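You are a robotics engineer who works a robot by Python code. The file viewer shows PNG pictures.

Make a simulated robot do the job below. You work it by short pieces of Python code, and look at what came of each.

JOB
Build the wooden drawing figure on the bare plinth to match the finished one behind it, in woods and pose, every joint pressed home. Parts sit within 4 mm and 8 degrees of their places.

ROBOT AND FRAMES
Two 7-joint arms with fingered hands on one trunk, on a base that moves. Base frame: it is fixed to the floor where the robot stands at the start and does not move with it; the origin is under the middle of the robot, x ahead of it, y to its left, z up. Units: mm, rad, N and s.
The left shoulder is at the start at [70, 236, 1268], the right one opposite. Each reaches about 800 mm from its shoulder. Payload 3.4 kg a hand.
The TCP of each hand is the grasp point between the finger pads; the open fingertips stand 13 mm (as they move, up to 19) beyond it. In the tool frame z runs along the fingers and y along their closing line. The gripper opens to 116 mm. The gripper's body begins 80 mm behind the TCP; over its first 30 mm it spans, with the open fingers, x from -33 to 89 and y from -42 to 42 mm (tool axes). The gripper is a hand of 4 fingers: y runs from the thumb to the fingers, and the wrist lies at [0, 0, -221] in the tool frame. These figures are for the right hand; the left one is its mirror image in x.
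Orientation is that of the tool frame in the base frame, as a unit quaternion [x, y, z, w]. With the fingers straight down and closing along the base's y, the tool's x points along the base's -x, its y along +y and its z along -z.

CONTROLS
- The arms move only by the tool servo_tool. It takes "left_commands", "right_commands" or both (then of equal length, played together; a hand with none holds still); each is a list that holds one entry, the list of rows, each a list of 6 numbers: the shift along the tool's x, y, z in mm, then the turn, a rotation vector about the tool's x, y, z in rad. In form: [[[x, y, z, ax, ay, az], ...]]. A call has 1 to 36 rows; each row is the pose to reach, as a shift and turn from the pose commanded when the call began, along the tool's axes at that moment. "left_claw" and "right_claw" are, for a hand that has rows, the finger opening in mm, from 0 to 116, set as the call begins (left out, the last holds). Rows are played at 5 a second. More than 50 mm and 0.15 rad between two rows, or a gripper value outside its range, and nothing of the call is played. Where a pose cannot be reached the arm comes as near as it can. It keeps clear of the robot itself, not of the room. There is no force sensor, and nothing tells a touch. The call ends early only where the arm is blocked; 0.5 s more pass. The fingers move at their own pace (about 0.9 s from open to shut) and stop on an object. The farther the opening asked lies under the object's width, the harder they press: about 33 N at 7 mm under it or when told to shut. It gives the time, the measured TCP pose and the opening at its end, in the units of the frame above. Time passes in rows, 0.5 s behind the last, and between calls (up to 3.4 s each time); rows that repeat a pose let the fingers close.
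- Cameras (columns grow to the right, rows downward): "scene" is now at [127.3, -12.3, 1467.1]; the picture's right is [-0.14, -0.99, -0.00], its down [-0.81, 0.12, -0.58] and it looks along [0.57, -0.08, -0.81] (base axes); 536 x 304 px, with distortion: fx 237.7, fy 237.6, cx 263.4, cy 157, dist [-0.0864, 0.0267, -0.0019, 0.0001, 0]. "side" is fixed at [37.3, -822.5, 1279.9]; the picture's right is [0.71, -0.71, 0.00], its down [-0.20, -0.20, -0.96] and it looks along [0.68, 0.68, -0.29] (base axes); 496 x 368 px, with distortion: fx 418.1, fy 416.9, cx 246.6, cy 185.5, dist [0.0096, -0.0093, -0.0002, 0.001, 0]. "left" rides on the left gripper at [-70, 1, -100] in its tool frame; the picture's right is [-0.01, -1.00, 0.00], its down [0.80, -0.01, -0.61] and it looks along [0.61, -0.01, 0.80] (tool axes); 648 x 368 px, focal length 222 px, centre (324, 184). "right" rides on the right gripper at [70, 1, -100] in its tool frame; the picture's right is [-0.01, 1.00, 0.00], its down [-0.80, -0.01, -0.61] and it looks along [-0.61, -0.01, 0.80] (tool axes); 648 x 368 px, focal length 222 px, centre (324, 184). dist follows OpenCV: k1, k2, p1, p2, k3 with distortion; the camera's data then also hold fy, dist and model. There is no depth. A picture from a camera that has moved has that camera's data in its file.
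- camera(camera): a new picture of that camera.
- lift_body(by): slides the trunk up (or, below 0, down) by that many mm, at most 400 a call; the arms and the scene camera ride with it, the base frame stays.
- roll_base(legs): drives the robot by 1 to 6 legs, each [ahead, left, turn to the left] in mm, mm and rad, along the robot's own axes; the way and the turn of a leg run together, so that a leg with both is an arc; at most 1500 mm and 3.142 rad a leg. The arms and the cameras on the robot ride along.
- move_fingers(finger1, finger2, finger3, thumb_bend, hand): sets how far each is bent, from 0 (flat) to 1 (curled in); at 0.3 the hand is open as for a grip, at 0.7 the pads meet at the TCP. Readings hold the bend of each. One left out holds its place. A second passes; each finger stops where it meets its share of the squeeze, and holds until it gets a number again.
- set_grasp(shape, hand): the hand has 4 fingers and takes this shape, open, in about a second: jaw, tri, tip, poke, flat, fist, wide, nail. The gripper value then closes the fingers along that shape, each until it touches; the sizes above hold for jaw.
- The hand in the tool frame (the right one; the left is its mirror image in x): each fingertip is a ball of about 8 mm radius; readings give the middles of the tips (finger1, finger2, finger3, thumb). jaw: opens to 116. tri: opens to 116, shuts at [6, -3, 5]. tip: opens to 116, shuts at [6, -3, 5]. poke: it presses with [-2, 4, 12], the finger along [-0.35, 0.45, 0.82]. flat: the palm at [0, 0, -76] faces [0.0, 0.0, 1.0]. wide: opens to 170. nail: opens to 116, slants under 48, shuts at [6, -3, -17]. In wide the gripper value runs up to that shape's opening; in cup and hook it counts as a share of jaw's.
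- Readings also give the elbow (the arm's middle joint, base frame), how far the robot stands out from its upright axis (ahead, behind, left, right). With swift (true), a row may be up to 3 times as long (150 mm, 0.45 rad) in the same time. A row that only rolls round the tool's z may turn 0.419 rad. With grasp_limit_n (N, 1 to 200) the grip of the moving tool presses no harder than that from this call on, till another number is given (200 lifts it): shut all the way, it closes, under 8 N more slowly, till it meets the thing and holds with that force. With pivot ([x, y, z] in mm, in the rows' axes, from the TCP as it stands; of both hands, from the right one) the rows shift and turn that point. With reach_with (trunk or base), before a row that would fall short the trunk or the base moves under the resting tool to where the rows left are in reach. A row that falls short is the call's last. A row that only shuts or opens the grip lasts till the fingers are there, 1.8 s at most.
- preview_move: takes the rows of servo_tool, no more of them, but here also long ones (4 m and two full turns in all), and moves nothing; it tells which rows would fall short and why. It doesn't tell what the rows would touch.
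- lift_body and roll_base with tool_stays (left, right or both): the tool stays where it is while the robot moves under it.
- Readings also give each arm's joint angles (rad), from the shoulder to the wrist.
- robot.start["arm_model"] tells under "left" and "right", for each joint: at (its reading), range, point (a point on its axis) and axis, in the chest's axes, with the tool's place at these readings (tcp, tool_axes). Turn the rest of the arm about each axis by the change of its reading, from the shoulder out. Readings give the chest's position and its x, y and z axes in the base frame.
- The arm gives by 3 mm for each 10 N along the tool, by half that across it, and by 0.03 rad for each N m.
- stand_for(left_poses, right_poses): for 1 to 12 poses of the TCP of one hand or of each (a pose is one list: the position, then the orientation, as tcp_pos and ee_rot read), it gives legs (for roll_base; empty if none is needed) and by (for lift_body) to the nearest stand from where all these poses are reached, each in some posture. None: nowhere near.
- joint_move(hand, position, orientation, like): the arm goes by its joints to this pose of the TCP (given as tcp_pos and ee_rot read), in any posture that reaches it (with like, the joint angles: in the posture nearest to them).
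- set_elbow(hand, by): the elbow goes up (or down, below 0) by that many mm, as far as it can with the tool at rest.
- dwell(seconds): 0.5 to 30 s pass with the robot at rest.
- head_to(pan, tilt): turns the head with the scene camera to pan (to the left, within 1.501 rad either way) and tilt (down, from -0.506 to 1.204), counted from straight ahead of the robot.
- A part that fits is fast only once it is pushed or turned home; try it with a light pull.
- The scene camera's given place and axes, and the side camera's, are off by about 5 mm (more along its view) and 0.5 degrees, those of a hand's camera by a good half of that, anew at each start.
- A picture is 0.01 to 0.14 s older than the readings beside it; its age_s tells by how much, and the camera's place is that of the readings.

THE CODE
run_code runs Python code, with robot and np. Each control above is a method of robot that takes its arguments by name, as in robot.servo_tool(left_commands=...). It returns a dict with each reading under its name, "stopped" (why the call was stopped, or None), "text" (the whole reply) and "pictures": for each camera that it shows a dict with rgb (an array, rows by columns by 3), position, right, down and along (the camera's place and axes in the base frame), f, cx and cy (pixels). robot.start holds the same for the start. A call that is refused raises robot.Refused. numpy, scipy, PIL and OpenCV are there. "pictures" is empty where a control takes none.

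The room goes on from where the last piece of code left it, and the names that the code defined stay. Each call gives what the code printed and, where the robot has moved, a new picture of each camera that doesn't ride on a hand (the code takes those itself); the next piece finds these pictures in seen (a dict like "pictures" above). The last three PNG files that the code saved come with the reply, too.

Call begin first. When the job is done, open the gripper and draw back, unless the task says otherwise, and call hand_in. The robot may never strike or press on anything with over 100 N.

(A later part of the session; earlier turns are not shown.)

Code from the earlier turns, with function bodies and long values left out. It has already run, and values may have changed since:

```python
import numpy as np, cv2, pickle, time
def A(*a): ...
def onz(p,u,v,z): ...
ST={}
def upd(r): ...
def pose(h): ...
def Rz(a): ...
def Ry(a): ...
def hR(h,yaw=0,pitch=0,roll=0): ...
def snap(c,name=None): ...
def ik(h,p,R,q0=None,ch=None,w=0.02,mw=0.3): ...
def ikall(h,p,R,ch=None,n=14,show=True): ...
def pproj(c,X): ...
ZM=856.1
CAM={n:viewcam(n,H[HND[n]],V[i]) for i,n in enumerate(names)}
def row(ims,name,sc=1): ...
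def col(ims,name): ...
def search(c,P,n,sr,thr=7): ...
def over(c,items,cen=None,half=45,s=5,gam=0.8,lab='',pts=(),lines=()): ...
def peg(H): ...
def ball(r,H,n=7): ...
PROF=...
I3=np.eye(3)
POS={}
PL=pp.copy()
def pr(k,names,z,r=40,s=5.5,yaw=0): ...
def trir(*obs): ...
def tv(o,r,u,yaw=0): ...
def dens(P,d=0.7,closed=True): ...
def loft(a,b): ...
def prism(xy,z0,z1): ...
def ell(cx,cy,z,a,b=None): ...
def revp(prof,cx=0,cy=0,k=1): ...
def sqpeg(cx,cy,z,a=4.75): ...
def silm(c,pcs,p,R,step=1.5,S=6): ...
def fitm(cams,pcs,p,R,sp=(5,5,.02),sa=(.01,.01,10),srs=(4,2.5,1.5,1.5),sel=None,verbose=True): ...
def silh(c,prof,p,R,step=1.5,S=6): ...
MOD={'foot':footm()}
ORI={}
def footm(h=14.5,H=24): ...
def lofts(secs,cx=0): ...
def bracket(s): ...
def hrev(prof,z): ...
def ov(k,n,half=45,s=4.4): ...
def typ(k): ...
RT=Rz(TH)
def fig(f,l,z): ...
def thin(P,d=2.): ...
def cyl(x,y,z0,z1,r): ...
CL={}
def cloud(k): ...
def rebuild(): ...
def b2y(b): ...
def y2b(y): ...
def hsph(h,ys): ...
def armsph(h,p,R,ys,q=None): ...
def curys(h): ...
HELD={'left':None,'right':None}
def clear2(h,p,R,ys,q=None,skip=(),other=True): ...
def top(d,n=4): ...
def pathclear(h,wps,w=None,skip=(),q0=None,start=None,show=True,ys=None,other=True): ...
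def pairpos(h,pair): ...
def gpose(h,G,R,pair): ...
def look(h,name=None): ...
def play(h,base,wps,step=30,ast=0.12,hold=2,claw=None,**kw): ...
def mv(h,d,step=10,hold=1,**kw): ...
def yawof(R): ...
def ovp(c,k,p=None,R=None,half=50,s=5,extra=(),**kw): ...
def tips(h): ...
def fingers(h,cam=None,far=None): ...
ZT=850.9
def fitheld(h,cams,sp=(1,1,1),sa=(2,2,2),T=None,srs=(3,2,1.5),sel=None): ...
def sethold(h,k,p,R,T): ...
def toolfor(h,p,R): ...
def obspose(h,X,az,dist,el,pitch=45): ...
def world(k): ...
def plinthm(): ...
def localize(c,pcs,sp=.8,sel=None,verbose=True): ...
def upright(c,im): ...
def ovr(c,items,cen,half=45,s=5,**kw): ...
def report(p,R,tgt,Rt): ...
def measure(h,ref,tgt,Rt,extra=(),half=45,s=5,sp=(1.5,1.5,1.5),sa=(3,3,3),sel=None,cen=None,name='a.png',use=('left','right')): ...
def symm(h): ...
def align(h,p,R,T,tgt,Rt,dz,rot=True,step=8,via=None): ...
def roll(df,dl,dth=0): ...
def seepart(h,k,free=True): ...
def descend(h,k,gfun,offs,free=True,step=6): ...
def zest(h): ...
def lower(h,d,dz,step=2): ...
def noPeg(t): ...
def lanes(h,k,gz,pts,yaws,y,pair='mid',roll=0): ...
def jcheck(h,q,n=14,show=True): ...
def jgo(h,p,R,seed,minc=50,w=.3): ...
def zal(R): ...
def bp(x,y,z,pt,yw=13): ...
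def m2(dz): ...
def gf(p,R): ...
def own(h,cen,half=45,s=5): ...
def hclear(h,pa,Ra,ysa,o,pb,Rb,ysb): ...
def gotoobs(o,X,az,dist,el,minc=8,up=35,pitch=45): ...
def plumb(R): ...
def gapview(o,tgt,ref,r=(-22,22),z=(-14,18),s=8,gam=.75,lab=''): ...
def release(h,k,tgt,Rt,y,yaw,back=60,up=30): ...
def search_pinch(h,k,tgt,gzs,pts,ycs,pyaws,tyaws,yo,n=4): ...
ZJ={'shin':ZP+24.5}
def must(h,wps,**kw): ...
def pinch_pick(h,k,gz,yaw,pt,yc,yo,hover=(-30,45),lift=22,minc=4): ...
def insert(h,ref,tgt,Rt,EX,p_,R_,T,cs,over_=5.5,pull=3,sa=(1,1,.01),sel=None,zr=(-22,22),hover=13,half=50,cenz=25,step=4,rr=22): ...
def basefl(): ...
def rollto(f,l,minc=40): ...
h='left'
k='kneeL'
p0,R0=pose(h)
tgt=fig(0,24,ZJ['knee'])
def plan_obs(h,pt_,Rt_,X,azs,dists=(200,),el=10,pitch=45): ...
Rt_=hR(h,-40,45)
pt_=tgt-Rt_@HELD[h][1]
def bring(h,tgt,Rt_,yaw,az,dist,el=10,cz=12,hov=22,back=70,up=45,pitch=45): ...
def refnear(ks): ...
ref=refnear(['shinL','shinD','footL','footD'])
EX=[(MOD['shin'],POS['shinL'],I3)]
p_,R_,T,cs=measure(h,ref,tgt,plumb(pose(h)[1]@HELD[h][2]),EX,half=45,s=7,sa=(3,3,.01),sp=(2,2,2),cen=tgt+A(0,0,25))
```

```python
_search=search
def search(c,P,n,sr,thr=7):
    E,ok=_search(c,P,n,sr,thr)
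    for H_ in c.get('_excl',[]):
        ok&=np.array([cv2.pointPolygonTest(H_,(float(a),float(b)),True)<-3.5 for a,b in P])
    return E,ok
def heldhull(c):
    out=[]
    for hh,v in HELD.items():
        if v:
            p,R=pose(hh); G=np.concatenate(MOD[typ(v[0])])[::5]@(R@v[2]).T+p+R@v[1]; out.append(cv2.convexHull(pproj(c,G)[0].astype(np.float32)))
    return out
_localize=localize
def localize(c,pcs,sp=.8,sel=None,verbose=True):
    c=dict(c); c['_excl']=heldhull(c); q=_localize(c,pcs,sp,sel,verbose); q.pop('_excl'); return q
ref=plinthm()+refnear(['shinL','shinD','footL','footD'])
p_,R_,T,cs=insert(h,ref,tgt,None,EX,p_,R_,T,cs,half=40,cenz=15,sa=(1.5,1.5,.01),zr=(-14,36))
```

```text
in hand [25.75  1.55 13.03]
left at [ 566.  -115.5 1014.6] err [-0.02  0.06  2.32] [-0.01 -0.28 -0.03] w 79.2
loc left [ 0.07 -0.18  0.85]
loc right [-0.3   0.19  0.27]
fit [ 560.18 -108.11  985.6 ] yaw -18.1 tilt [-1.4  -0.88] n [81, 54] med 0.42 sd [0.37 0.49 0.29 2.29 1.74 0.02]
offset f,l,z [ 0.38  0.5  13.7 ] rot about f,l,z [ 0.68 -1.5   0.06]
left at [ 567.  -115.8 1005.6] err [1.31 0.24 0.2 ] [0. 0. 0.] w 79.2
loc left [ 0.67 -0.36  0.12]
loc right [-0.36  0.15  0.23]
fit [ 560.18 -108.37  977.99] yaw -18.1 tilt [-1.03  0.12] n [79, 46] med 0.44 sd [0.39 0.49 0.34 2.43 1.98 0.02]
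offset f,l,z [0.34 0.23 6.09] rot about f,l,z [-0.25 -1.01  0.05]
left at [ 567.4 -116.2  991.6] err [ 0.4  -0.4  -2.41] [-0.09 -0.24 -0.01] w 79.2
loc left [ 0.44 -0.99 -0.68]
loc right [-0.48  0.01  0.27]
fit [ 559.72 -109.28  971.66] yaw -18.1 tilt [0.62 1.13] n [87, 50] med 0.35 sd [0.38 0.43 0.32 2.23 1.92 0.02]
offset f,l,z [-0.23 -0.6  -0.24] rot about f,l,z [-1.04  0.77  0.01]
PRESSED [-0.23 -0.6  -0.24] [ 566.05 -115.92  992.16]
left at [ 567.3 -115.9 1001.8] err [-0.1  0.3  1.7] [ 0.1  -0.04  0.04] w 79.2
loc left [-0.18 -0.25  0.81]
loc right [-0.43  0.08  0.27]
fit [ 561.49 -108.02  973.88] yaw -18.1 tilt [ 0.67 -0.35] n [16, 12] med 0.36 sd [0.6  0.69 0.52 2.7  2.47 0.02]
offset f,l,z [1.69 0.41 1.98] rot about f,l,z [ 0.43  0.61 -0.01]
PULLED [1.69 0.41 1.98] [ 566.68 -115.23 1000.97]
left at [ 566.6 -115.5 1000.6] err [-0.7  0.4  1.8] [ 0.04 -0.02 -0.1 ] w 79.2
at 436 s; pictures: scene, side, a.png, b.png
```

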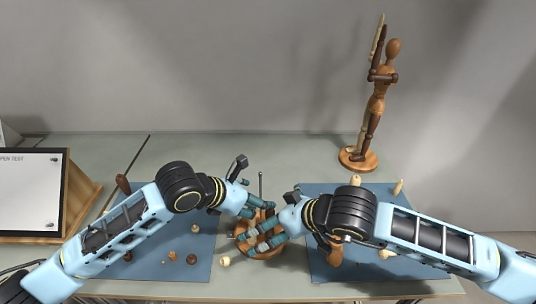

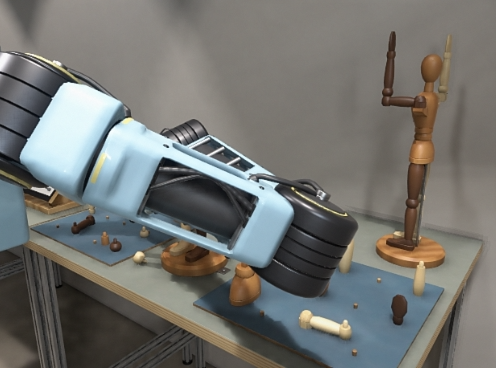

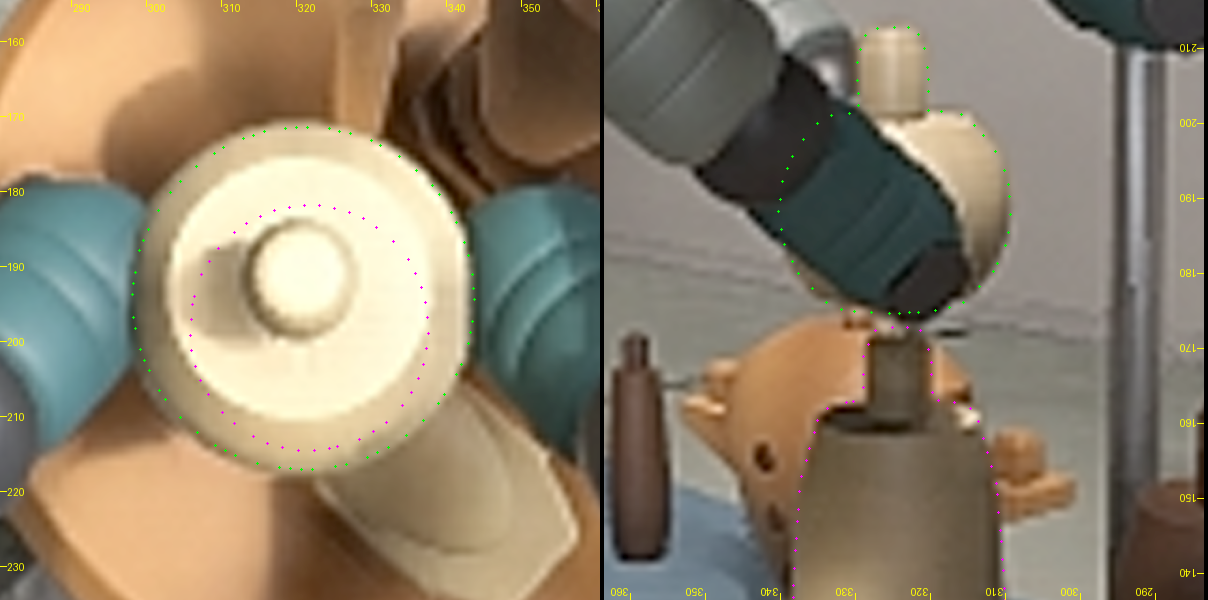

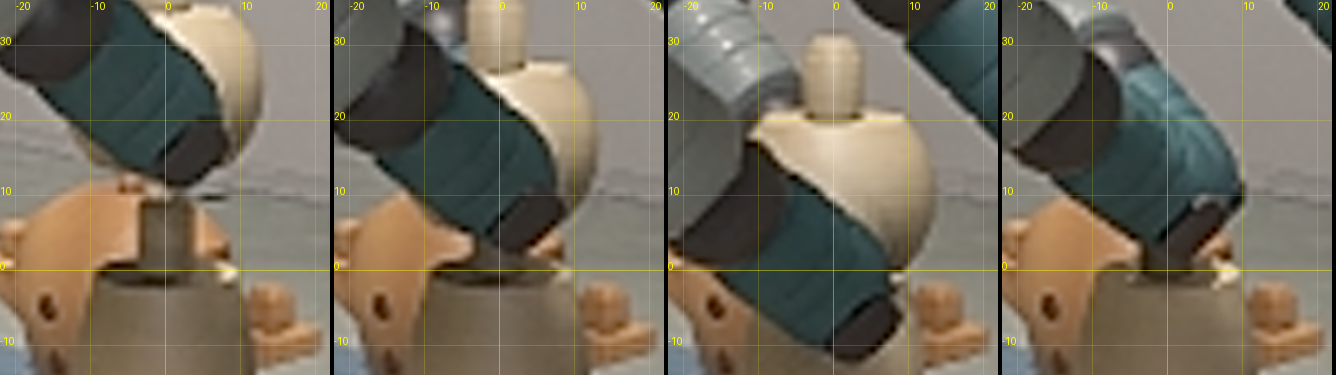

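```python
print(ST['left_fingertips'])
HELD[h]=None; fingers(h,far=y2b(28))
s_=seen['scene']; g=onz(s_,226,261,ZT+12); print(g,RT.T@(g-A(PL[0],PL[1],0)))
POS[k]=A(g[0],g[1],ZT); rebuild()
b=pose(h); bk=-(Rz(-40)@A(1,0,0)); must(h,[(b[0]+bk*35+A(0,0,15),b[1]),(b[0]+bk*70+A(0,0,30),b[1])],minc=1.5,step=12,hold=1)
b=pose('right'); must('right',[(b[0]+A(-10,-60,50),b[1])],hold=1)
c=look(h,'kn1'); cr=look('right','kn1r'); s_=snap('scene'); print(onz(s_,226,261,ZT+12))
row([c['rgb'],np.ascontiguousarray(cr['rgb'][::-1,::-1])],'a.png')
```

```text
[[-18.9, 47.3, 3.4], [19.8, 10.2, 7.2], [19.0, -7.6, 3.7], [-18.3, -46.6, 5.6]]
tips [[-18.9, 47.3, 3.4], [18.5, 27.9, 5.5], [19.1, -27.0, 3.6], [-18.3, -46.6, 5.6]] bend [0.43, 0.56, 0.57, 0.42] w 79.2 None
[464.   -56.95 862.9 ] [-88.14  87.99 862.9 ]
clear [('otherarm', 4.5), ('shinL', 16.9), ('shinD', 30.9), ('rod', 33.0)] ikerr 0.0 margin 0.26 q [ 0.61  0.84 -0.71  2.25  0.96 -1.19  1.8 ]
left at [ 513.8  -73.1 1028.6] err [ 0.82 -3.1   0.8 ] [0. 0. 0.] w 79.2
   q [0.621, 0.841, -0.719, 2.262, 0.951, -1.189, 1.812]
clear [('otherarm', 18.9), ('shinD', 81.9), ('rod', 88.4), ('pelvis', 106.4)] ikerr 0.0 margin 0.16 q [ 0.93  1.06 -1.02  2.35 -2.1   1.03  1.99]
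right at [ 509.4 -225.  1047.7] err [-3.1  0.9  0.6] [0. 0. 0.] w 168.8
   q [0.939, 1.056, -1.025, 2.37, -2.108, 1.044, 2.007]
[464.86 -56.46 862.9 ]
at 440 s; pictures: scene, side, a.png
```

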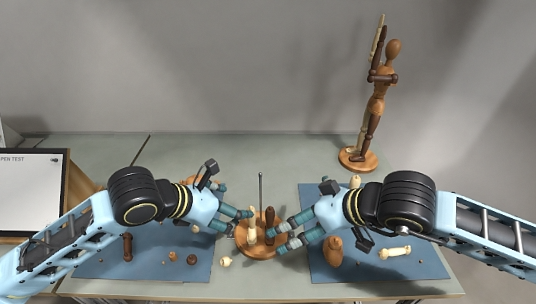

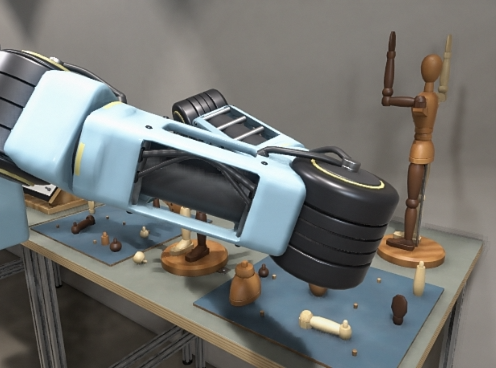

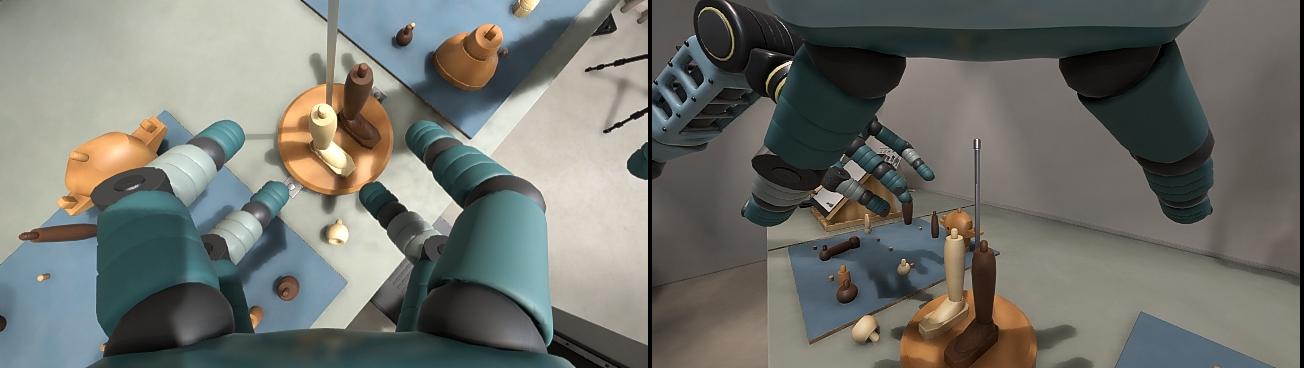

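```python
must('right',[(A(520,-330,1080),hR('right',50,45,180))],hold=1)
must(h,[(A(455,-50,970),hR(h,-50,35))],hold=2)
c=look(h,'kn2'); cr=look('right','kn2r')
PROF['knee']=[(0,8.2),(2,10.3),(5,12.2),(8,13.1),(10.6,13.35),(13.5,13.1),(17,11.9),(21.2,9.5)]+peg(21.2); MOD['knee']=revp(PROF['knee']); CL.pop('knee',None)
Rk=Rz(-42)@Ry(120); cen=A(464,-57,ZT+13.3)
CEN=[g-A(0,0,10.6) for g in MOD['knee']]
pc_,Rk=fitm([c,CAM['kn1'],CAM['kn1r']],CEN,cen,Rk,sp=(6,6,1),sa=(15,15,15),srs=(6,4,2.5,1.5)); ax=Rk[:,2]; print('heading',np.degrees(np.arctan2(ax[1],ax[0])),'from vertical',np.degrees(np.arccos(ax[2])))
row([over(x,[(CEN,pc_,Rk)],cen=pc_,half=hf,s=180/hf) for x,hf in((c,36),(CAM['kn1'],24),(CAM['kn1r'],24))],'a.png')
```

```text
clear [('otherarm', 60.1), ('pelvis', 118.6), ('rod', 137.1), ('shinD', 151.8)] ikerr 0.0 margin 0.10 q [ 0.93  1.5  -0.91  2.41 -1.73  0.84  1.78]
right at [ 522.7 -328.7 1082.4] err [2.7 1.3 2.4] [-0.02  0.19  0.25] w 168.8
   q [0.904, 1.491, -0.864, 2.405, -1.716, 0.862, 1.773]
clear [('shinL', 66.3), ('kneeL', 72.1), ('kneeD', 76.7), ('rod', 79.2)] ikerr 0.0 margin 0.22 q [ 0.52  0.99 -0.76  2.3   1.08 -1.18  1.6 ]
left at [453.9 -49.1 972.3] err [-1.1  0.9  2.3] [-0.24 -0.2   0.1 ] w 79.2
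   q [0.511, 1.004, -0.745, 2.314, 1.084, -1.169, 1.604]
fit [466.71 -55.17 866.26] yaw 148.5 tilt [ 33.62 -36.15] n [53, 45, 54] med 0.39 sd [0.27 0.27 0.55 4.62 4.24 3.39]
heading -46.81523692310575 from vertical 126.00086945660831
at 443 s; pictures: scene, side, a.png
```

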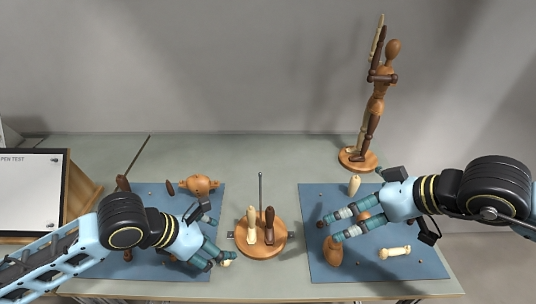

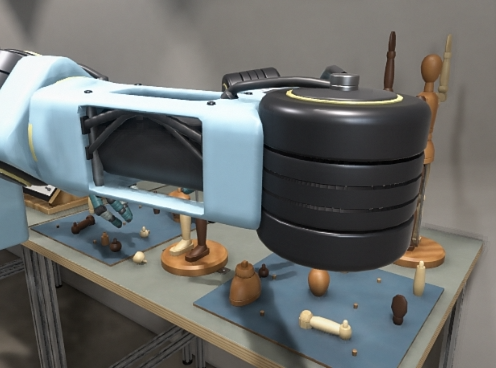

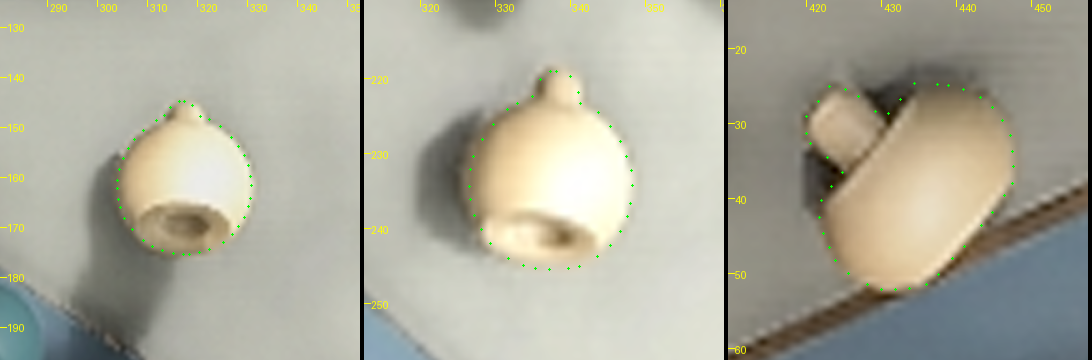

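```python
def seeball(h,pc_,Rk,sa=(6,6,8),spz=.3):
    c=look(h); p,R=fitm([c],CEN,pc_,Rk,sp=(4,4,spz),sa=sa,srs=(5,3,2,1.5),verbose=False); ax=R[:,2]
    print('ball',p,'heading %.1f'%np.degrees(np.arctan2(ax[1],ax[0])),'from vertical %.1f'%np.degrees(np.arccos(ax[2]))); return c,p,R
pc_[2]=ZT+13.9
POS[k],ORI[k]=pc_-Rk@A(0,0,10.6),Rk; rebuild()
Rg=hR(h,-47,0); pg,_=gpose(h,pc_+A(0,0,.3),Rg,'far'); print(top(clear2(h,pg,Rg,(46,27))))
must(h,[(pg+A(-10,10,80),Rg),(pg+A(0,0,40),Rg)],hold=2,minc=8)
for dz in(15,0):
    c,pc_,Rk=seeball(h,pc_,Rk); pg,_=gpose(h,pc_+A(0,0,.3),Rg,'far'); play(h,c['T'],[(pg+A(0,0,dz),Rg)],step=6)
c,pc_,Rk=seeball(h,pc_,Rk); print('err',c['T'][0]-gpose(h,pc_+A(0,0,.3),Rg,'far')[0])
row([over(c,[(CEN,pc_,Rk)],cen=pc_,half=50,s=5,pts=tips(h))],'a.png')
```

```text
[('shinL', -0.4), ('table', 0.6), ('kneeL', 5.7), ('plinth', 8.2)]
clear [('rod', 19.2), ('shinL', 24.6), ('kneeL', 28.1), ('plinth', 29.0)] ikerr 0.0 margin 0.22 q [ 1.07  0.53 -1.31  1.76  1.15 -1.65  1.78]
left at [477.2 -70.4 907.6] err [-2.47 -1.33 -2.1 ] [0.14 0.32 0.08] w 79.2
   q [0.925, 0.483, -1.148, 1.775, 1.031, -1.756, 1.738]
ball [466.95 -54.96 864.71] heading -49.5 from vertical 122.3
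left at [480.7 -69.7 883.3] err [ 0.8  -0.85 -1.31] [-0.2  -0.16 -0.03] w 79.2
ball [468.13 -55.24 864.87] heading -50.4 from vertical 129.6
left at [479.8 -69.6 870.2] err [-1.29 -0.46  0.43] [0.3  0.12 0.08] w 79.2
ball [467.25 -55.34 864.9 ] heading -49.2 from vertical 130.4
err [-0.32  0.72  0.99]
at 448 s; pictures: scene, side, a.png
```

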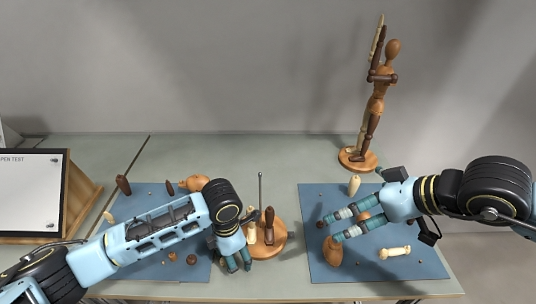

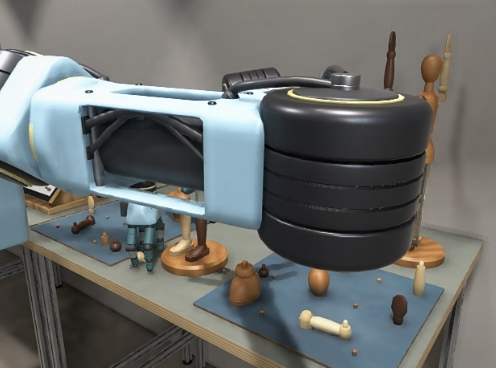

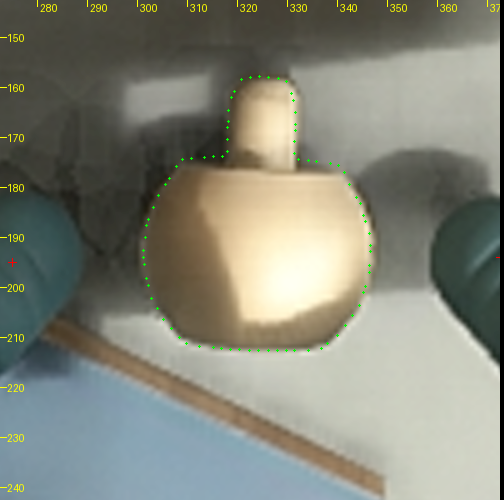

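```python
cr=look('right'); im0=ovr(cr,[(MOD['shin'],POS['shinL'],I3)],POS['shinL']+A(-20,10,70),half=50,s=5)
sethold(h,k,pc_-Rk@A(0,0,10.6),Rk,c['T'])
fingers(h,far=0.72); pc=pairpos(h,'far'); ims=[im0,own(h,pc,45,5)]
b=pose(h); play(h,b,[(b[0]+A(0,0,4),b[1]),(b[0]+A(-12,4,25),b[1]),(b[0]+A(-20,15,70),b[1])],step=6)
ims.append(own(h,pc,45,5)); row(ims,'a.png'); print(ST['left_fingertips'])
```

```text
in hand [26.33  0.12 -0.83]
tips [[-18.9, 47.3, 3.4], [19.2, 17.5, 6.7], [19.1, -18.7, 7.2], [-18.3, -46.6, 5.6]] bend [0.43, 0.63, 0.62, 0.42] w 79.2 None
left at [460.1 -51.2 939.9] err [ 0.6  2.3 -0.3] [-0.05 -0.11 -0.  ] w 79.2
[[-18.9, 47.3, 3.4], [19.2, 17.5, 6.7], [19.1, -18.7, 7.2], [-18.3, -46.6, 5.6]]
at 452 s; pictures: scene, side, a.png
```

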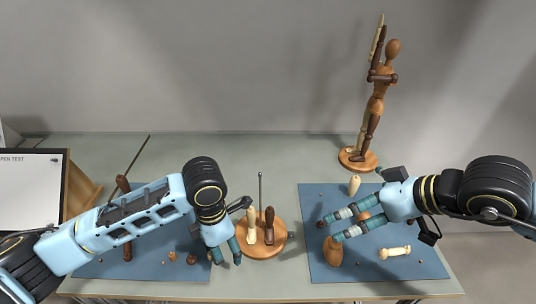

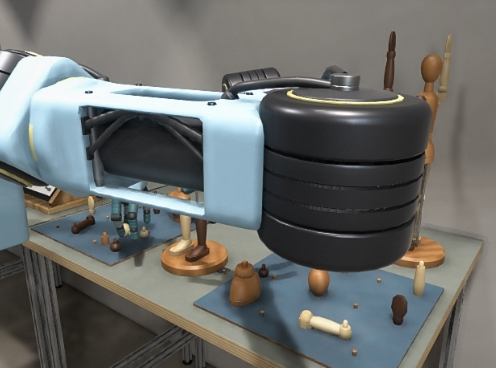

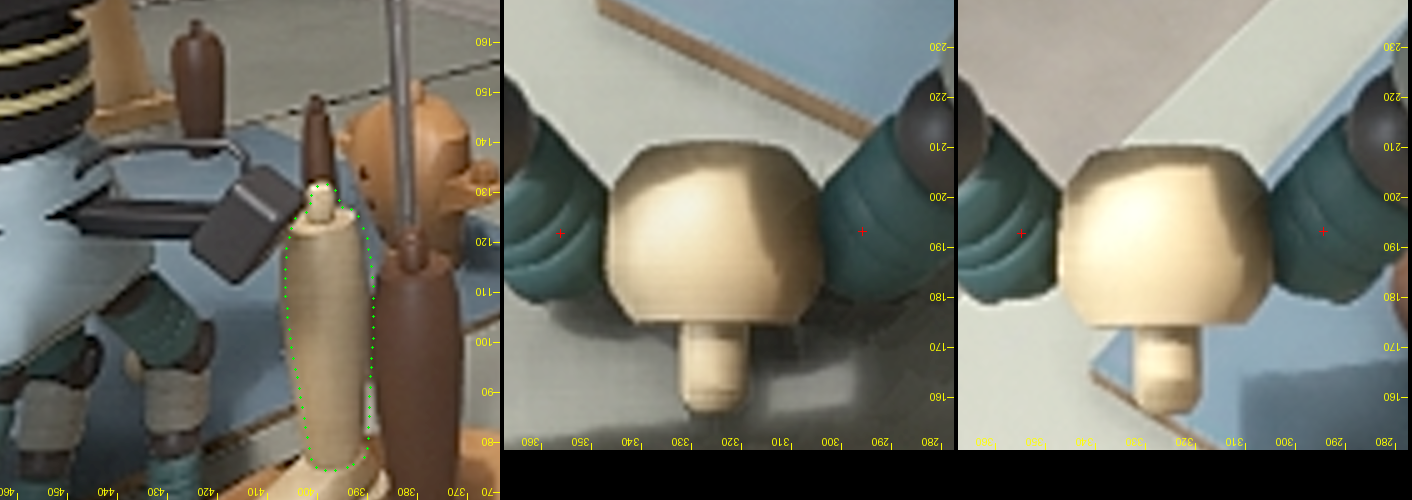

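```python
HELDsave=HELD[h]
for xy in((590,200),(600,170),(585,140),(570,200)):
    cen=A(*xy,ZM+14.3); out=[]
    for hy in(-35,-20,-5,10):
        HELD[h]=HELDsave; a=top(clear2(h,*gpose(h,cen+A(0,0,1),hR(h,hy+182,0),'far'),(46,27),other=False),2)[1]
        HELD[h]=None; b=top(clear2(h,*gpose(h,cen,hR(h,hy,55),'far'),(46,27),skip=[k],other=False),2); out.append((hy,a,b))
    print(xy,out)
HELD[h]=HELDsave
ikall(h,*gpose(h,A(590,200,871),hR(h,177,0),'far')); print(); ikall(h,*gpose(h,fig(0,24,985),hR(h,-40,72,180),'far'));
```

```text
(590, 200) [(-35, ('mpegs', 14.2), [('table', 6.1), ('mpegs', 9.6)]), (-20, ('table', 6.9), [('table', 6.1), ('mpegs', 8.8)]), (-5, ('table', 6.9), [('table', 6.1), ('mpegs', 12.1)]), (10, ('table', 6.9), [('table', 6.1), ('mpegs', 15.6)])]
(600, 170) [(-35, ('table', 6.9), [('table', 6.1), ('foreD', 11.7)]), (-20, ('mpegs', 15.1), [('table', 6.1), ('mpegs', 21.7)]), (-5, ('mpegs', 18.1), [('table', 6.1), ('mpegs', 24.0)]), (10, ('mpegs', 21.4), [('table', 6.1), ('mpegs', 24.0)])]
(585, 140) [(-35, ('mpegs', 17.7), [('table', 6.1), ('foreD', 24.1)]), (-20, ('mpegs', 18.7), [('table', 6.1), ('mpegs', 24.9)]), (-5, ('mpegs', 13.6), [('table', 6.1), ('mpegs', 16.8)]), (10, ('mpegs', 9.6), [('table', 6.1), ('mpegs', 9.5)])]
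(570, 200) [(-35, ('table', 6.9), [('mpegs', 3.4), ('table', 6.1)]), (-20, ('table', 6.9), [('mpegs', 1.8), ('table', 6.1)]), (-5, ('table', 6.9), [('mpegs', 2.8), ('table', 6.1)]), (10, ('mpegs', 9.3), [('table', 6.1), ('mpegs', 6.1)])]
  q [ 1.28  0.78 -1.54  1.11  1.46 -1.33 -1.41] mg 0.68 elbow [ 277.  234. 1172.]
  q [ 1.6   0.72 -2.12  1.11 -1.3   1.12  1.71] mg 0.45 elbow [ 295.  226. 1223.]
  q [ 0.95  0.69 -0.91  1.11  1.05 -1.56 -1.49] mg 0.45 elbow [ 267.  217. 1115.]
  q [ 0.95  0.69 -0.91  1.11 -2.09  1.56  1.65] mg 0.45 elbow [ 267.  217. 1115.]
  q [ 1.66 -0.28  2.23  1.11 -1.97 -1.05 -2.45] mg 0.13 elbow [ 370.   20. 1237.]
  q [ 0.99 -0.31  1.    1.11  2.22  1.62  0.76] mg 0.10 elbow [ 335.    8. 1099.]

  q [ 0.14  0.63 -0.58  2.03 -2.34  0.5   1.37] mg 0.48 elbow [ 132.  192. 1008.]
  q [ 1.3   0.94 -1.93  2.03 -0.65 -0.38  0.36] mg 0.48 elbow [ 242.  262. 1173.]
  q [-0.08  0.11 -0.19  2.03  0.85 -0.89 -2.32] mg 0.48 elbow [ 98.  61. 958.]
  q [ 0.78  0.96 -1.34  2.03 -0.06 -0.27 -0.47] mg 0.48 elbow [ 198.  259. 1107.]
  q [ 0.42  0.85 -0.93  2.03  0.5  -0.33 -1.23] mg 0.48 elbow [ 166.  238. 1058.]
at 452 s; pictures: none, as the robot has not moved
```

```python
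cen=A(595,175,ZM+14.6)
must(h,[(A(480,20,1000),hR(h,-70,0))],minc=8); must(h,[(A(520,120,1000),hR(h,-130,0))]); Rg=hR(h,167,0); pg,_=gpose(h,cen+A(0,0,1),Rg,'far')
must(h,[(pg+A(0,0,100),Rg)]); must(h,[(pg+A(0,0,15),Rg)],hold=2,minc=5)
c=look(h); T=c['T']; pk=T[0]+T[1]@HELD[h][1]; Rk=T[1]@HELD[h][2]; pc_=pk+Rk@A(0,0,10.6); print(pc_)
play(h,T,[(T[0]+A(0,0,ZM+14.9-pc_[2]),T[1])],step=4)
fingers(h,far=y2b(24)); upd(robot.dwell(seconds=1)); im=own(h,pc,45,5); HELD[h]=None
mv(h,(0,0,40),step=8,hold=2)
pc_[2]=ZM+13.9; c,pc_,Rk=seeball(h,pc_,Rk,sa=(8,8,20)); POS[k],ORI[k]=pc_-Rk@A(0,0,10.6),Rk; rebuild()
row([im,over(c,[(CEN,pc_,Rk)],cen=pc_,half=45,s=5)],'a.png')
```

```text
clear [('rod', 46.3), ('kneeD', 63.0), ('shinL', 68.4), ('plinth', 77.7)] ikerr 0.0 margin 0.23 q [ 1.33  0.82 -1.32  1.89  1.44 -1.69  1.26]
left at [ 481.3   16.8 1001.4] err [ 1.3 -3.2  1.4] [-0.23 -0.12 -0.05] w 79.2
   q [1.131, 0.764, -1.089, 1.901, 1.321, -1.817, 1.243]
clear [('rod', 92.1), ('kneeD', 95.7), ('neck', 100.9), ('elbowL', 104.3)] ikerr 0.0 margin 0.23 q [ 1.4   0.93 -1.38  1.66  1.47 -1.63 -0.12]
left at [519.8 122.  999.2] err [-0.2  2.  -0.8] [0.1  0.05 0.16] w 79.2
   q [1.18, 0.901, -1.094, 1.67, 1.344, -1.752, -0.136]
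clear [('foreD', 71.1), ('chest', 83.6), ('mpegs', 93.7), ('handL', 97.9)] ikerr 0.0 margin 0.28 q [ 1.37  0.8  -1.36  1.24  1.42 -1.59 -1.51]
left at [575.9 178.  975.1] err [-0.59 -1.27 -1.2 ] [-0.24 -0.09 -0.21] w 79.2
   q [1.253, 0.789, -1.176, 1.262, 1.311, -1.653, -1.517]
clear [('table', 22.2), ('mpegs', 22.8), ('foreD', 50.6), ('uarmD', 58.7)] ikerr 0.0 margin 0.39 q [ 1.15  0.73 -1.24  1.15  1.27 -1.47 -1.55]
left at [576.  179.3 892.5] err [-0.49  0.03  1.2 ] [ 0.37  0.19 -0.21] w 79.2
   q [1.154, 0.749, -1.255, 1.171, 1.278, -1.48, -1.545]
[594.05 175.34 886.35]
left at [577.  180.3 876.9] err [ 0.73  1.07 -0.18] [-0.02 -0.14 -0.03] w 79.2
tips [[-18.9, 47.3, 3.4], [19.0, 25.0, 5.4], [19.7, -23.4, 5.7], [-18.3, -46.6, 5.6]] bend [0.43, 0.58, 0.59, 0.42] w 79.2 None
left at [577.8 179.1 915.1] err [ 2.2 -1.4 -2. ] [0. 0. 0.] w 79.2
ball [593.08 176.48 870.07] heading 166.5 from vertical 128.0
at 464 s; pictures: scene, side, a.png
```

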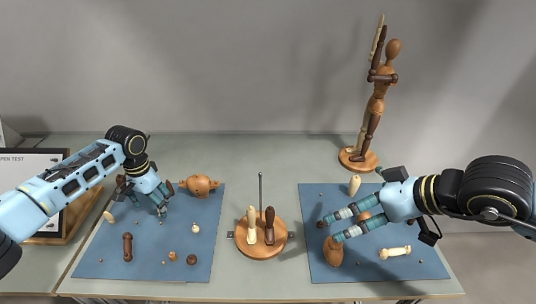

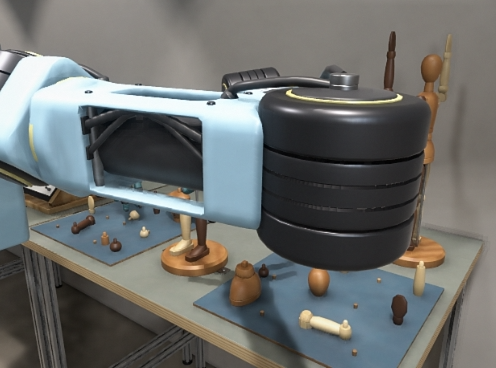

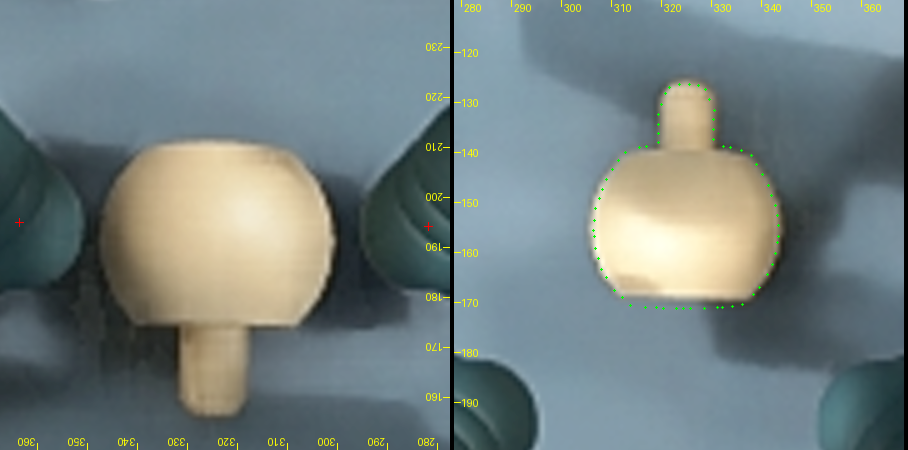

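```python
PROF['knee']=[(z,np.sqrt(13.4**2-(z-11.4)**2)) for z in(0,1.5,3.5,6,9,11.4,14,17,19.3,21.2)]+peg(21.2); MOD['knee']=revp(PROF['knee']); CL.pop('knee',None); CEN=[g-A(0,0,11.4) for g in MOD['knee']]
c,pc_,Rk=seeball(h,pc_+Rk@A(0,0,.8),Rk); POS[k],ORI[k]=pc_-Rk@A(0,0,11.4),Rk; rebuild()
must(h,[(A(560,170,1010),hR(h,167,0))]); must(h,[(A(550,170,1020),hR(h,-100,5))]); must(h,[(A(560,180,1000),hR(h,-13.5,40))])
Rg=hR(h,-13.5,55); fw=Rz(-13.5)@A(1,0,0); G=lambda: pc_+Rk[:,2]*1.2
pg,_=gpose(h,G(),Rg,'far'); print(top(clear2(h,pg,Rg,(46,27))))
fingers(h,far=y2b(27))
must(h,[(pg-fw*10+A(0,0,45),Rg)],hold=2,minc=8)
for dz in(15,0):
    c,pc_,Rk=seeball(h,pc_,Rk,sa=(2,2,5)); Rg=hR(h,np.degrees(np.arctan2(-Rk[1,2],-Rk[0,2])),55) if dz else Rg; pg,_=gpose(h,G(),Rg,'far'); play(h,c['T'],[(pg+A(0,0,dz),Rg)],step=6)
c,pc_,Rk=seeball(h,pc_,Rk,sa=(2,2,5)); print('err',c['T'][0]-gpose(h,G(),Rg,'far')[0])
row([over(c,[(CEN,pc_,Rk)],cen=pc_,half=50,s=5,pts=tips(h))],'a.png')
```

```text
ball [592.51 176.61 869.82] heading 166.4 from vertical 124.6
clear [('kneeL', 37.0), ('mpegs', 54.2), ('foreD', 56.5), ('table', 59.4)] ikerr 0.0 margin 0.32 q [ 1.37  0.85 -1.27  1.38  1.41 -1.69 -1.44]
left at [ 559.4  170.  1010.4] err [-0.6  0.   0.4] [-0.11  0.01  0.26] w 79.2
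   q [1.307, 0.852, -1.176, 1.391, 1.365, -1.724, -1.436]
clear [('chest', 109.9), ('foreD', 110.3), ('kneeL', 116.2), ('uarmD', 122.5)] ikerr 0.0 margin 0.29 q [ 1.5   0.91 -1.45  1.37  1.6  -1.62  0.16]
left at [ 549.2  171.7 1021.3] err [-0.8  1.7  1.3] [-0.04  0.06  0.09] w 79.2
   q [1.257, 0.874, -1.068, 1.388, 1.41, -1.766, 0.148]
clear [('kneeL', 102.6), ('foreD', 104.6), ('mpegs', 110.3), ('uarmD', 111.0)] ikerr 0.0 margin 0.30 q [ 0.88  1.36 -1.01  1.93  1.25 -0.82  1.8 ]
left at [559.6 180.  998.7] err [-0.4  0.  -1.3] [ 0.1  -0.17 -0.26] w 79.2
   q [0.745, 1.351, -0.862, 1.941, 1.244, -0.841, 1.785]
[('table', 4.8), ('kneeL', 5.6), ('mpegs', 15.9), ('uarmD', 28.1)]
tips [[-18.9, 47.3, 3.4], [19.3, 27.6, 5.7], [19.0, -28.3, 4.9], [-18.3, -46.6, 5.6]] bend [0.43, 0.56, 0.56, 0.42] w 79.2 None
clear [('kneeL', 32.2), ('mpegs', 44.6), ('table', 49.8), ('foreD', 59.4)] ikerr 0.0 margin 0.59 q [ 0.53  1.25 -0.9   1.8   0.92 -0.37  1.91]
left at [591.7 179.1 934.7] err [2.94 1.59 2.36] [-0.03  0.07  0.14] w 79.2
   q [0.63, 1.281, -1.012, 1.81, 0.911, -0.349, 1.967]
ball [594.82 177.24 869.95] heading 165.6 from vertical 122.4
left at [598.1 174.9 902.2] err [-2.65 -0.82 -0.31] [-0.01  0.17  0.23] w 79.2
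ball [593.29 177.46 870.17] heading 166.1 from vertical 121.3
left at [600.4 175.5 887.6] err [ 1.2  -0.44 -0.15] [-0.05  0.17  0.08] w 79.2
ball [594.15 176.51 870.4 ] heading 166.3 from vertical 122.1
err [ 0.25  0.81 -0.63]
at 477 s; pictures: scene, side, a.png
```

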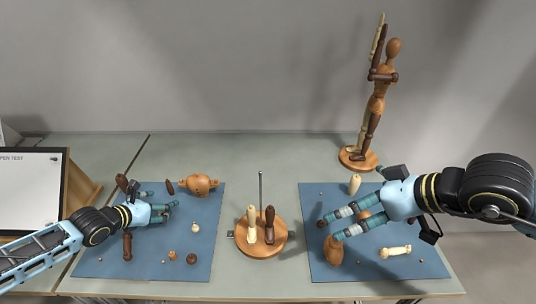

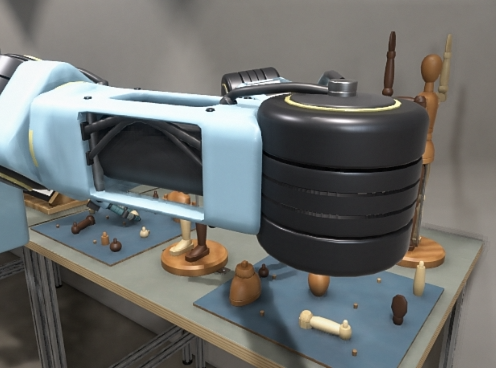

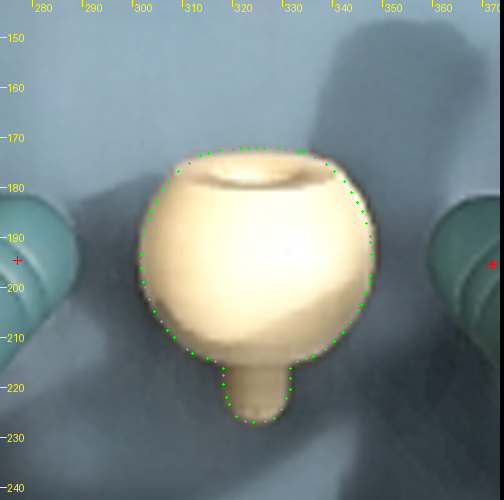

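```python
sethold(h,k,pc_-Rk@A(0,0,11.4),Rk,c['T'])
fingers(h,far=0.72); ims=[own(h,pc,45,5)]
mv(h,(0,0,30),step=5); ims.append(own(h,pc,45,5)); print(ST['left_fingertips'])
must(h,[(A(600,160,1030),hR(h,-25,60))],minc=8); must(h,[(A(600,130,1040),hR(h,-30,62,90))]); must(h,[(A(580,60,1040),hR(h,-40,68,180))],hold=1)
c=look(h); p_,R_,T=fitheld(h,[c],sp=(1,1,1),sa=(6,6,6)); ims.append(ovp(c,k,p_,R_,half=45,s=5)); row(ims,'a.png')
```

```text
in hand [ 6.89 -0.7   9.12]
tips [[-18.9, 47.3, 3.4], [19.4, 17.6, 7.8], [18.9, -18.8, 6.7], [-18.3, -46.6, 5.6]] bend [0.43, 0.62, 0.62, 0.42] w 79.2 None
left at [600.6 174.6 915. ] err [ 0.3 -0.8 -2.8] [-0.01 -0.51 -0.1 ] w 79.2
[[-18.9, 47.3, 3.4], [19.4, 17.6, 7.8], [18.9, -18.8, 6.7], [-18.3, -46.6, 5.6]]
clear [('mpegs', 43.1), ('foreD', 45.6), ('table', 46.7), ('chest', 57.4)] ikerr 0.0 margin 0.68 q [ 0.8   1.35 -0.98  1.83  1.63 -0.42  1.27]
left at [ 600.9  161.1 1028.4] err [ 0.9  1.1 -1.6] [ 0.16 -0.05 -0.25] w 79.2
   q [0.817, 1.36, -1.004, 1.829, 1.677, -0.414, 1.23]
clear [('foreD', 97.8), ('chest', 103.2), ('easel', 121.7), ('elbowL', 125.5)] ikerr 0.0 margin 0.66 q [ 0.77  1.31 -0.93  1.85  1.72 -0.44 -0.41]
left at [ 599.   129.8 1043. ] err [-1.  -0.2  3. ] [-0.13  0.19  0.06] w 79.2
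   q [0.754, 1.319, -0.913, 1.854, 1.735, -0.44, -0.428]
clear [('chest', 90.3), ('foreD', 112.0), ('neck', 118.6), ('uarmD', 119.6)] ikerr 0.0 margin 0.59 q [ 0.53  1.22 -0.73  1.92  1.85 -0.42 -2.25]
left at [ 578.    60.5 1039.6] err [-2.   0.5 -0.4] [ 0.06  0.29 -0.11] w 79.2
   q [0.536, 1.241, -0.737, 1.936, 1.876, -0.412, -2.26]
fit [ 588.08   52.18 1043.25] yaw -54.5 tilt [-3.27  2.36] n [82] med 0.27 sd [ 0.78  0.63  0.38  1.82  2.19 10.38]
at 488 s; pictures: scene, side, a.png
```

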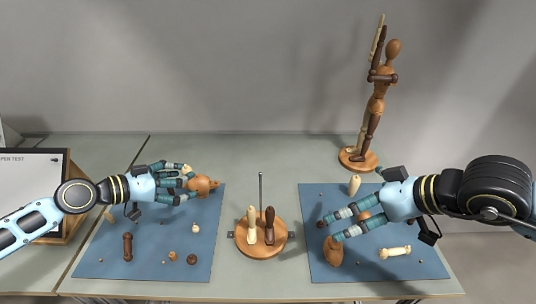

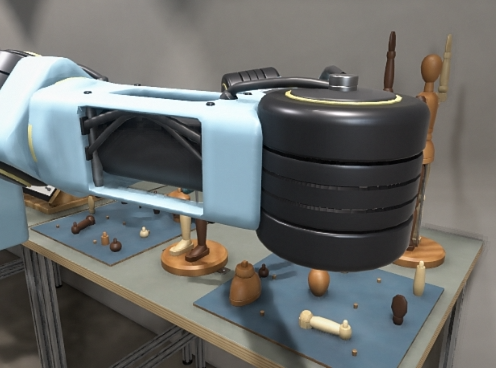

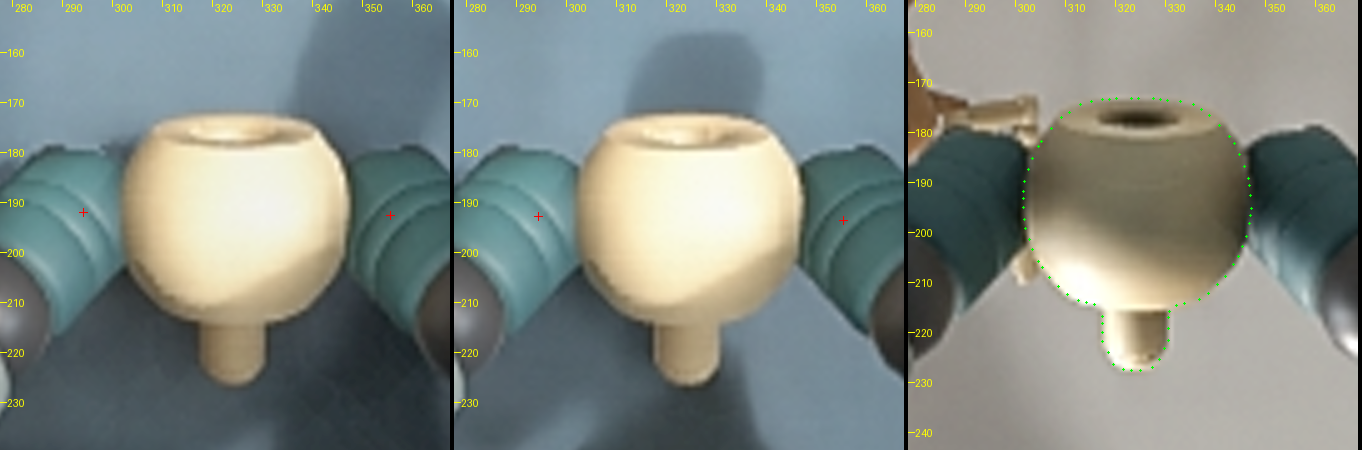

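```python
hp=[(0,9.0),(2,10.8),(5,12.4),(8,13.2)]; PROF['knee']=hp+[(10.6,13.4)]+[(21.2-z,r) for z,r in hp[::-1]]+peg(21.2); MOD['knee']=revp(PROF['knee']); CL.pop('knee',None)
p_,R_,T=fitheld(h,[c],sp=(1,1,1),sa=(6,6,.1)); sethold(h,k,p_,R_,T)
Rt_=zal(R_).T@T[1]; print('pitch',np.degrees(np.arccos(-Rt_[2,2])))
print(top(clear2(h,tgt-Rt_@HELD[h][1],Rt_,(47,28),other=False),4))
plan_obs(h,tgt-Rt_@HELD[h][1],Rt_,tgt+A(0,0,10),(55,),(200,215))
bring(h,tgt,Rt_,-40,55,212)
p_,R_,T,cs=measure(h,ref,tgt,plumb(pose(h)[1]@HELD[h][2]),EX,half=45,s=7,sa=(3,3,.01),sp=(2,2,2),cen=tgt+A(0,0,20))
```

```text
fit [ 588.89   51.51 1044.17] yaw -54.6 tilt [-2.07  1.38] n [84] med 0.23 sd [0.69 0.6  0.35 1.61 1.81 0.2 ]
in hand [ 9.47 -0.59 11.1 ]
pitch 65.29793760748336
Traceback (most recent call last):
  File "code104", line 5, in <module>
    print(top(clear2(h,tgt-Rt_@HELD[h][1],Rt_,(47,28),other=False),4))
              ~~~~~~^^^^^^^^^^^^^^^^^^^^^^^^^^^^^^^^^^^^^^^^^^^^^^
KeyError: 'knee'
at 488 s; pictures: none, as the robot has not moved
```

```python
rebuild()
print(top(clear2(h,tgt-Rt_@HELD[h][1],Rt_,(47,28),other=False),4))
plan_obs(h,tgt-Rt_@HELD[h][1],Rt_,tgt+A(0,0,10),(55,),(200,215))
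bring(h,tgt,Rt_,-40,55,212)
p_,R_,T,cs=measure(h,ref,tgt,plumb(pose(h)[1]@HELD[h][2]),EX,half=45,s=7,sa=(3,3,.01),sp=(2,2,2),cen=tgt+A(0,0,20))
```

```text
[('shinL', 0.4), ('rod', 12.1), ('shinD', 22.3), ('kneeD', 50.4)]
55 200 [('shinD', 70.5), ('rod', 83.1)] hands 21 [ 0.86  0.82 -1.13  2.22 -2.35  1.04  2.05] 0.0 0.30
55 215 [('shinD', 79.0), ('pelvis', 91.7)] hands 33 [ 0.84  0.88 -1.11  2.27 -2.34  1.03  2.05] 0.0 0.25
clear [('shinD', 79.7), ('rod', 93.0), ('pelvis', 94.7), ('elbowD', 117.2)] ikerr 0.0 margin 0.09 q [ 0.86  0.87 -1.12  2.26 -2.33  1.03  2.06]
right at [ 504.8 -180.   996.2] err [-5.08  1.78 -3.3 ] [-0.31  0.16 -0.  ] w 168.8
Traceback (most recent call last):
  File "code105", line 5, in <module>
    bring(h,tgt,Rt_,-40,55,212)
    ~~~~~^^^^^^^^^^^^^^^^^^^^^^
  File "code94", line 5, in bring
    po,Ro=obspose(o,tgt+A(0,0,cz),az,dist,el,pitch); must(o,[(po+Rz(az)@A(-30,0,40),Ro),(po,Ro)],hold=1,minc=10)
                                                     ~~~~^^^^^^^^^^^^^^^^^^^^^^^^^^^^^^^^^^^^^^^^^^^^^^^^^^^^^^^
  File "code86", line 3, in must
    if not safe(h,wps,**kw): raise RuntimeError('step refused or short')
                             ^^^^^^^^^^^^^^^^^^^^^^^^^^^^^^^^^^^^^^^^^^^
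RuntimeError: step refused or short
at 489 s; pictures: scene, side
```

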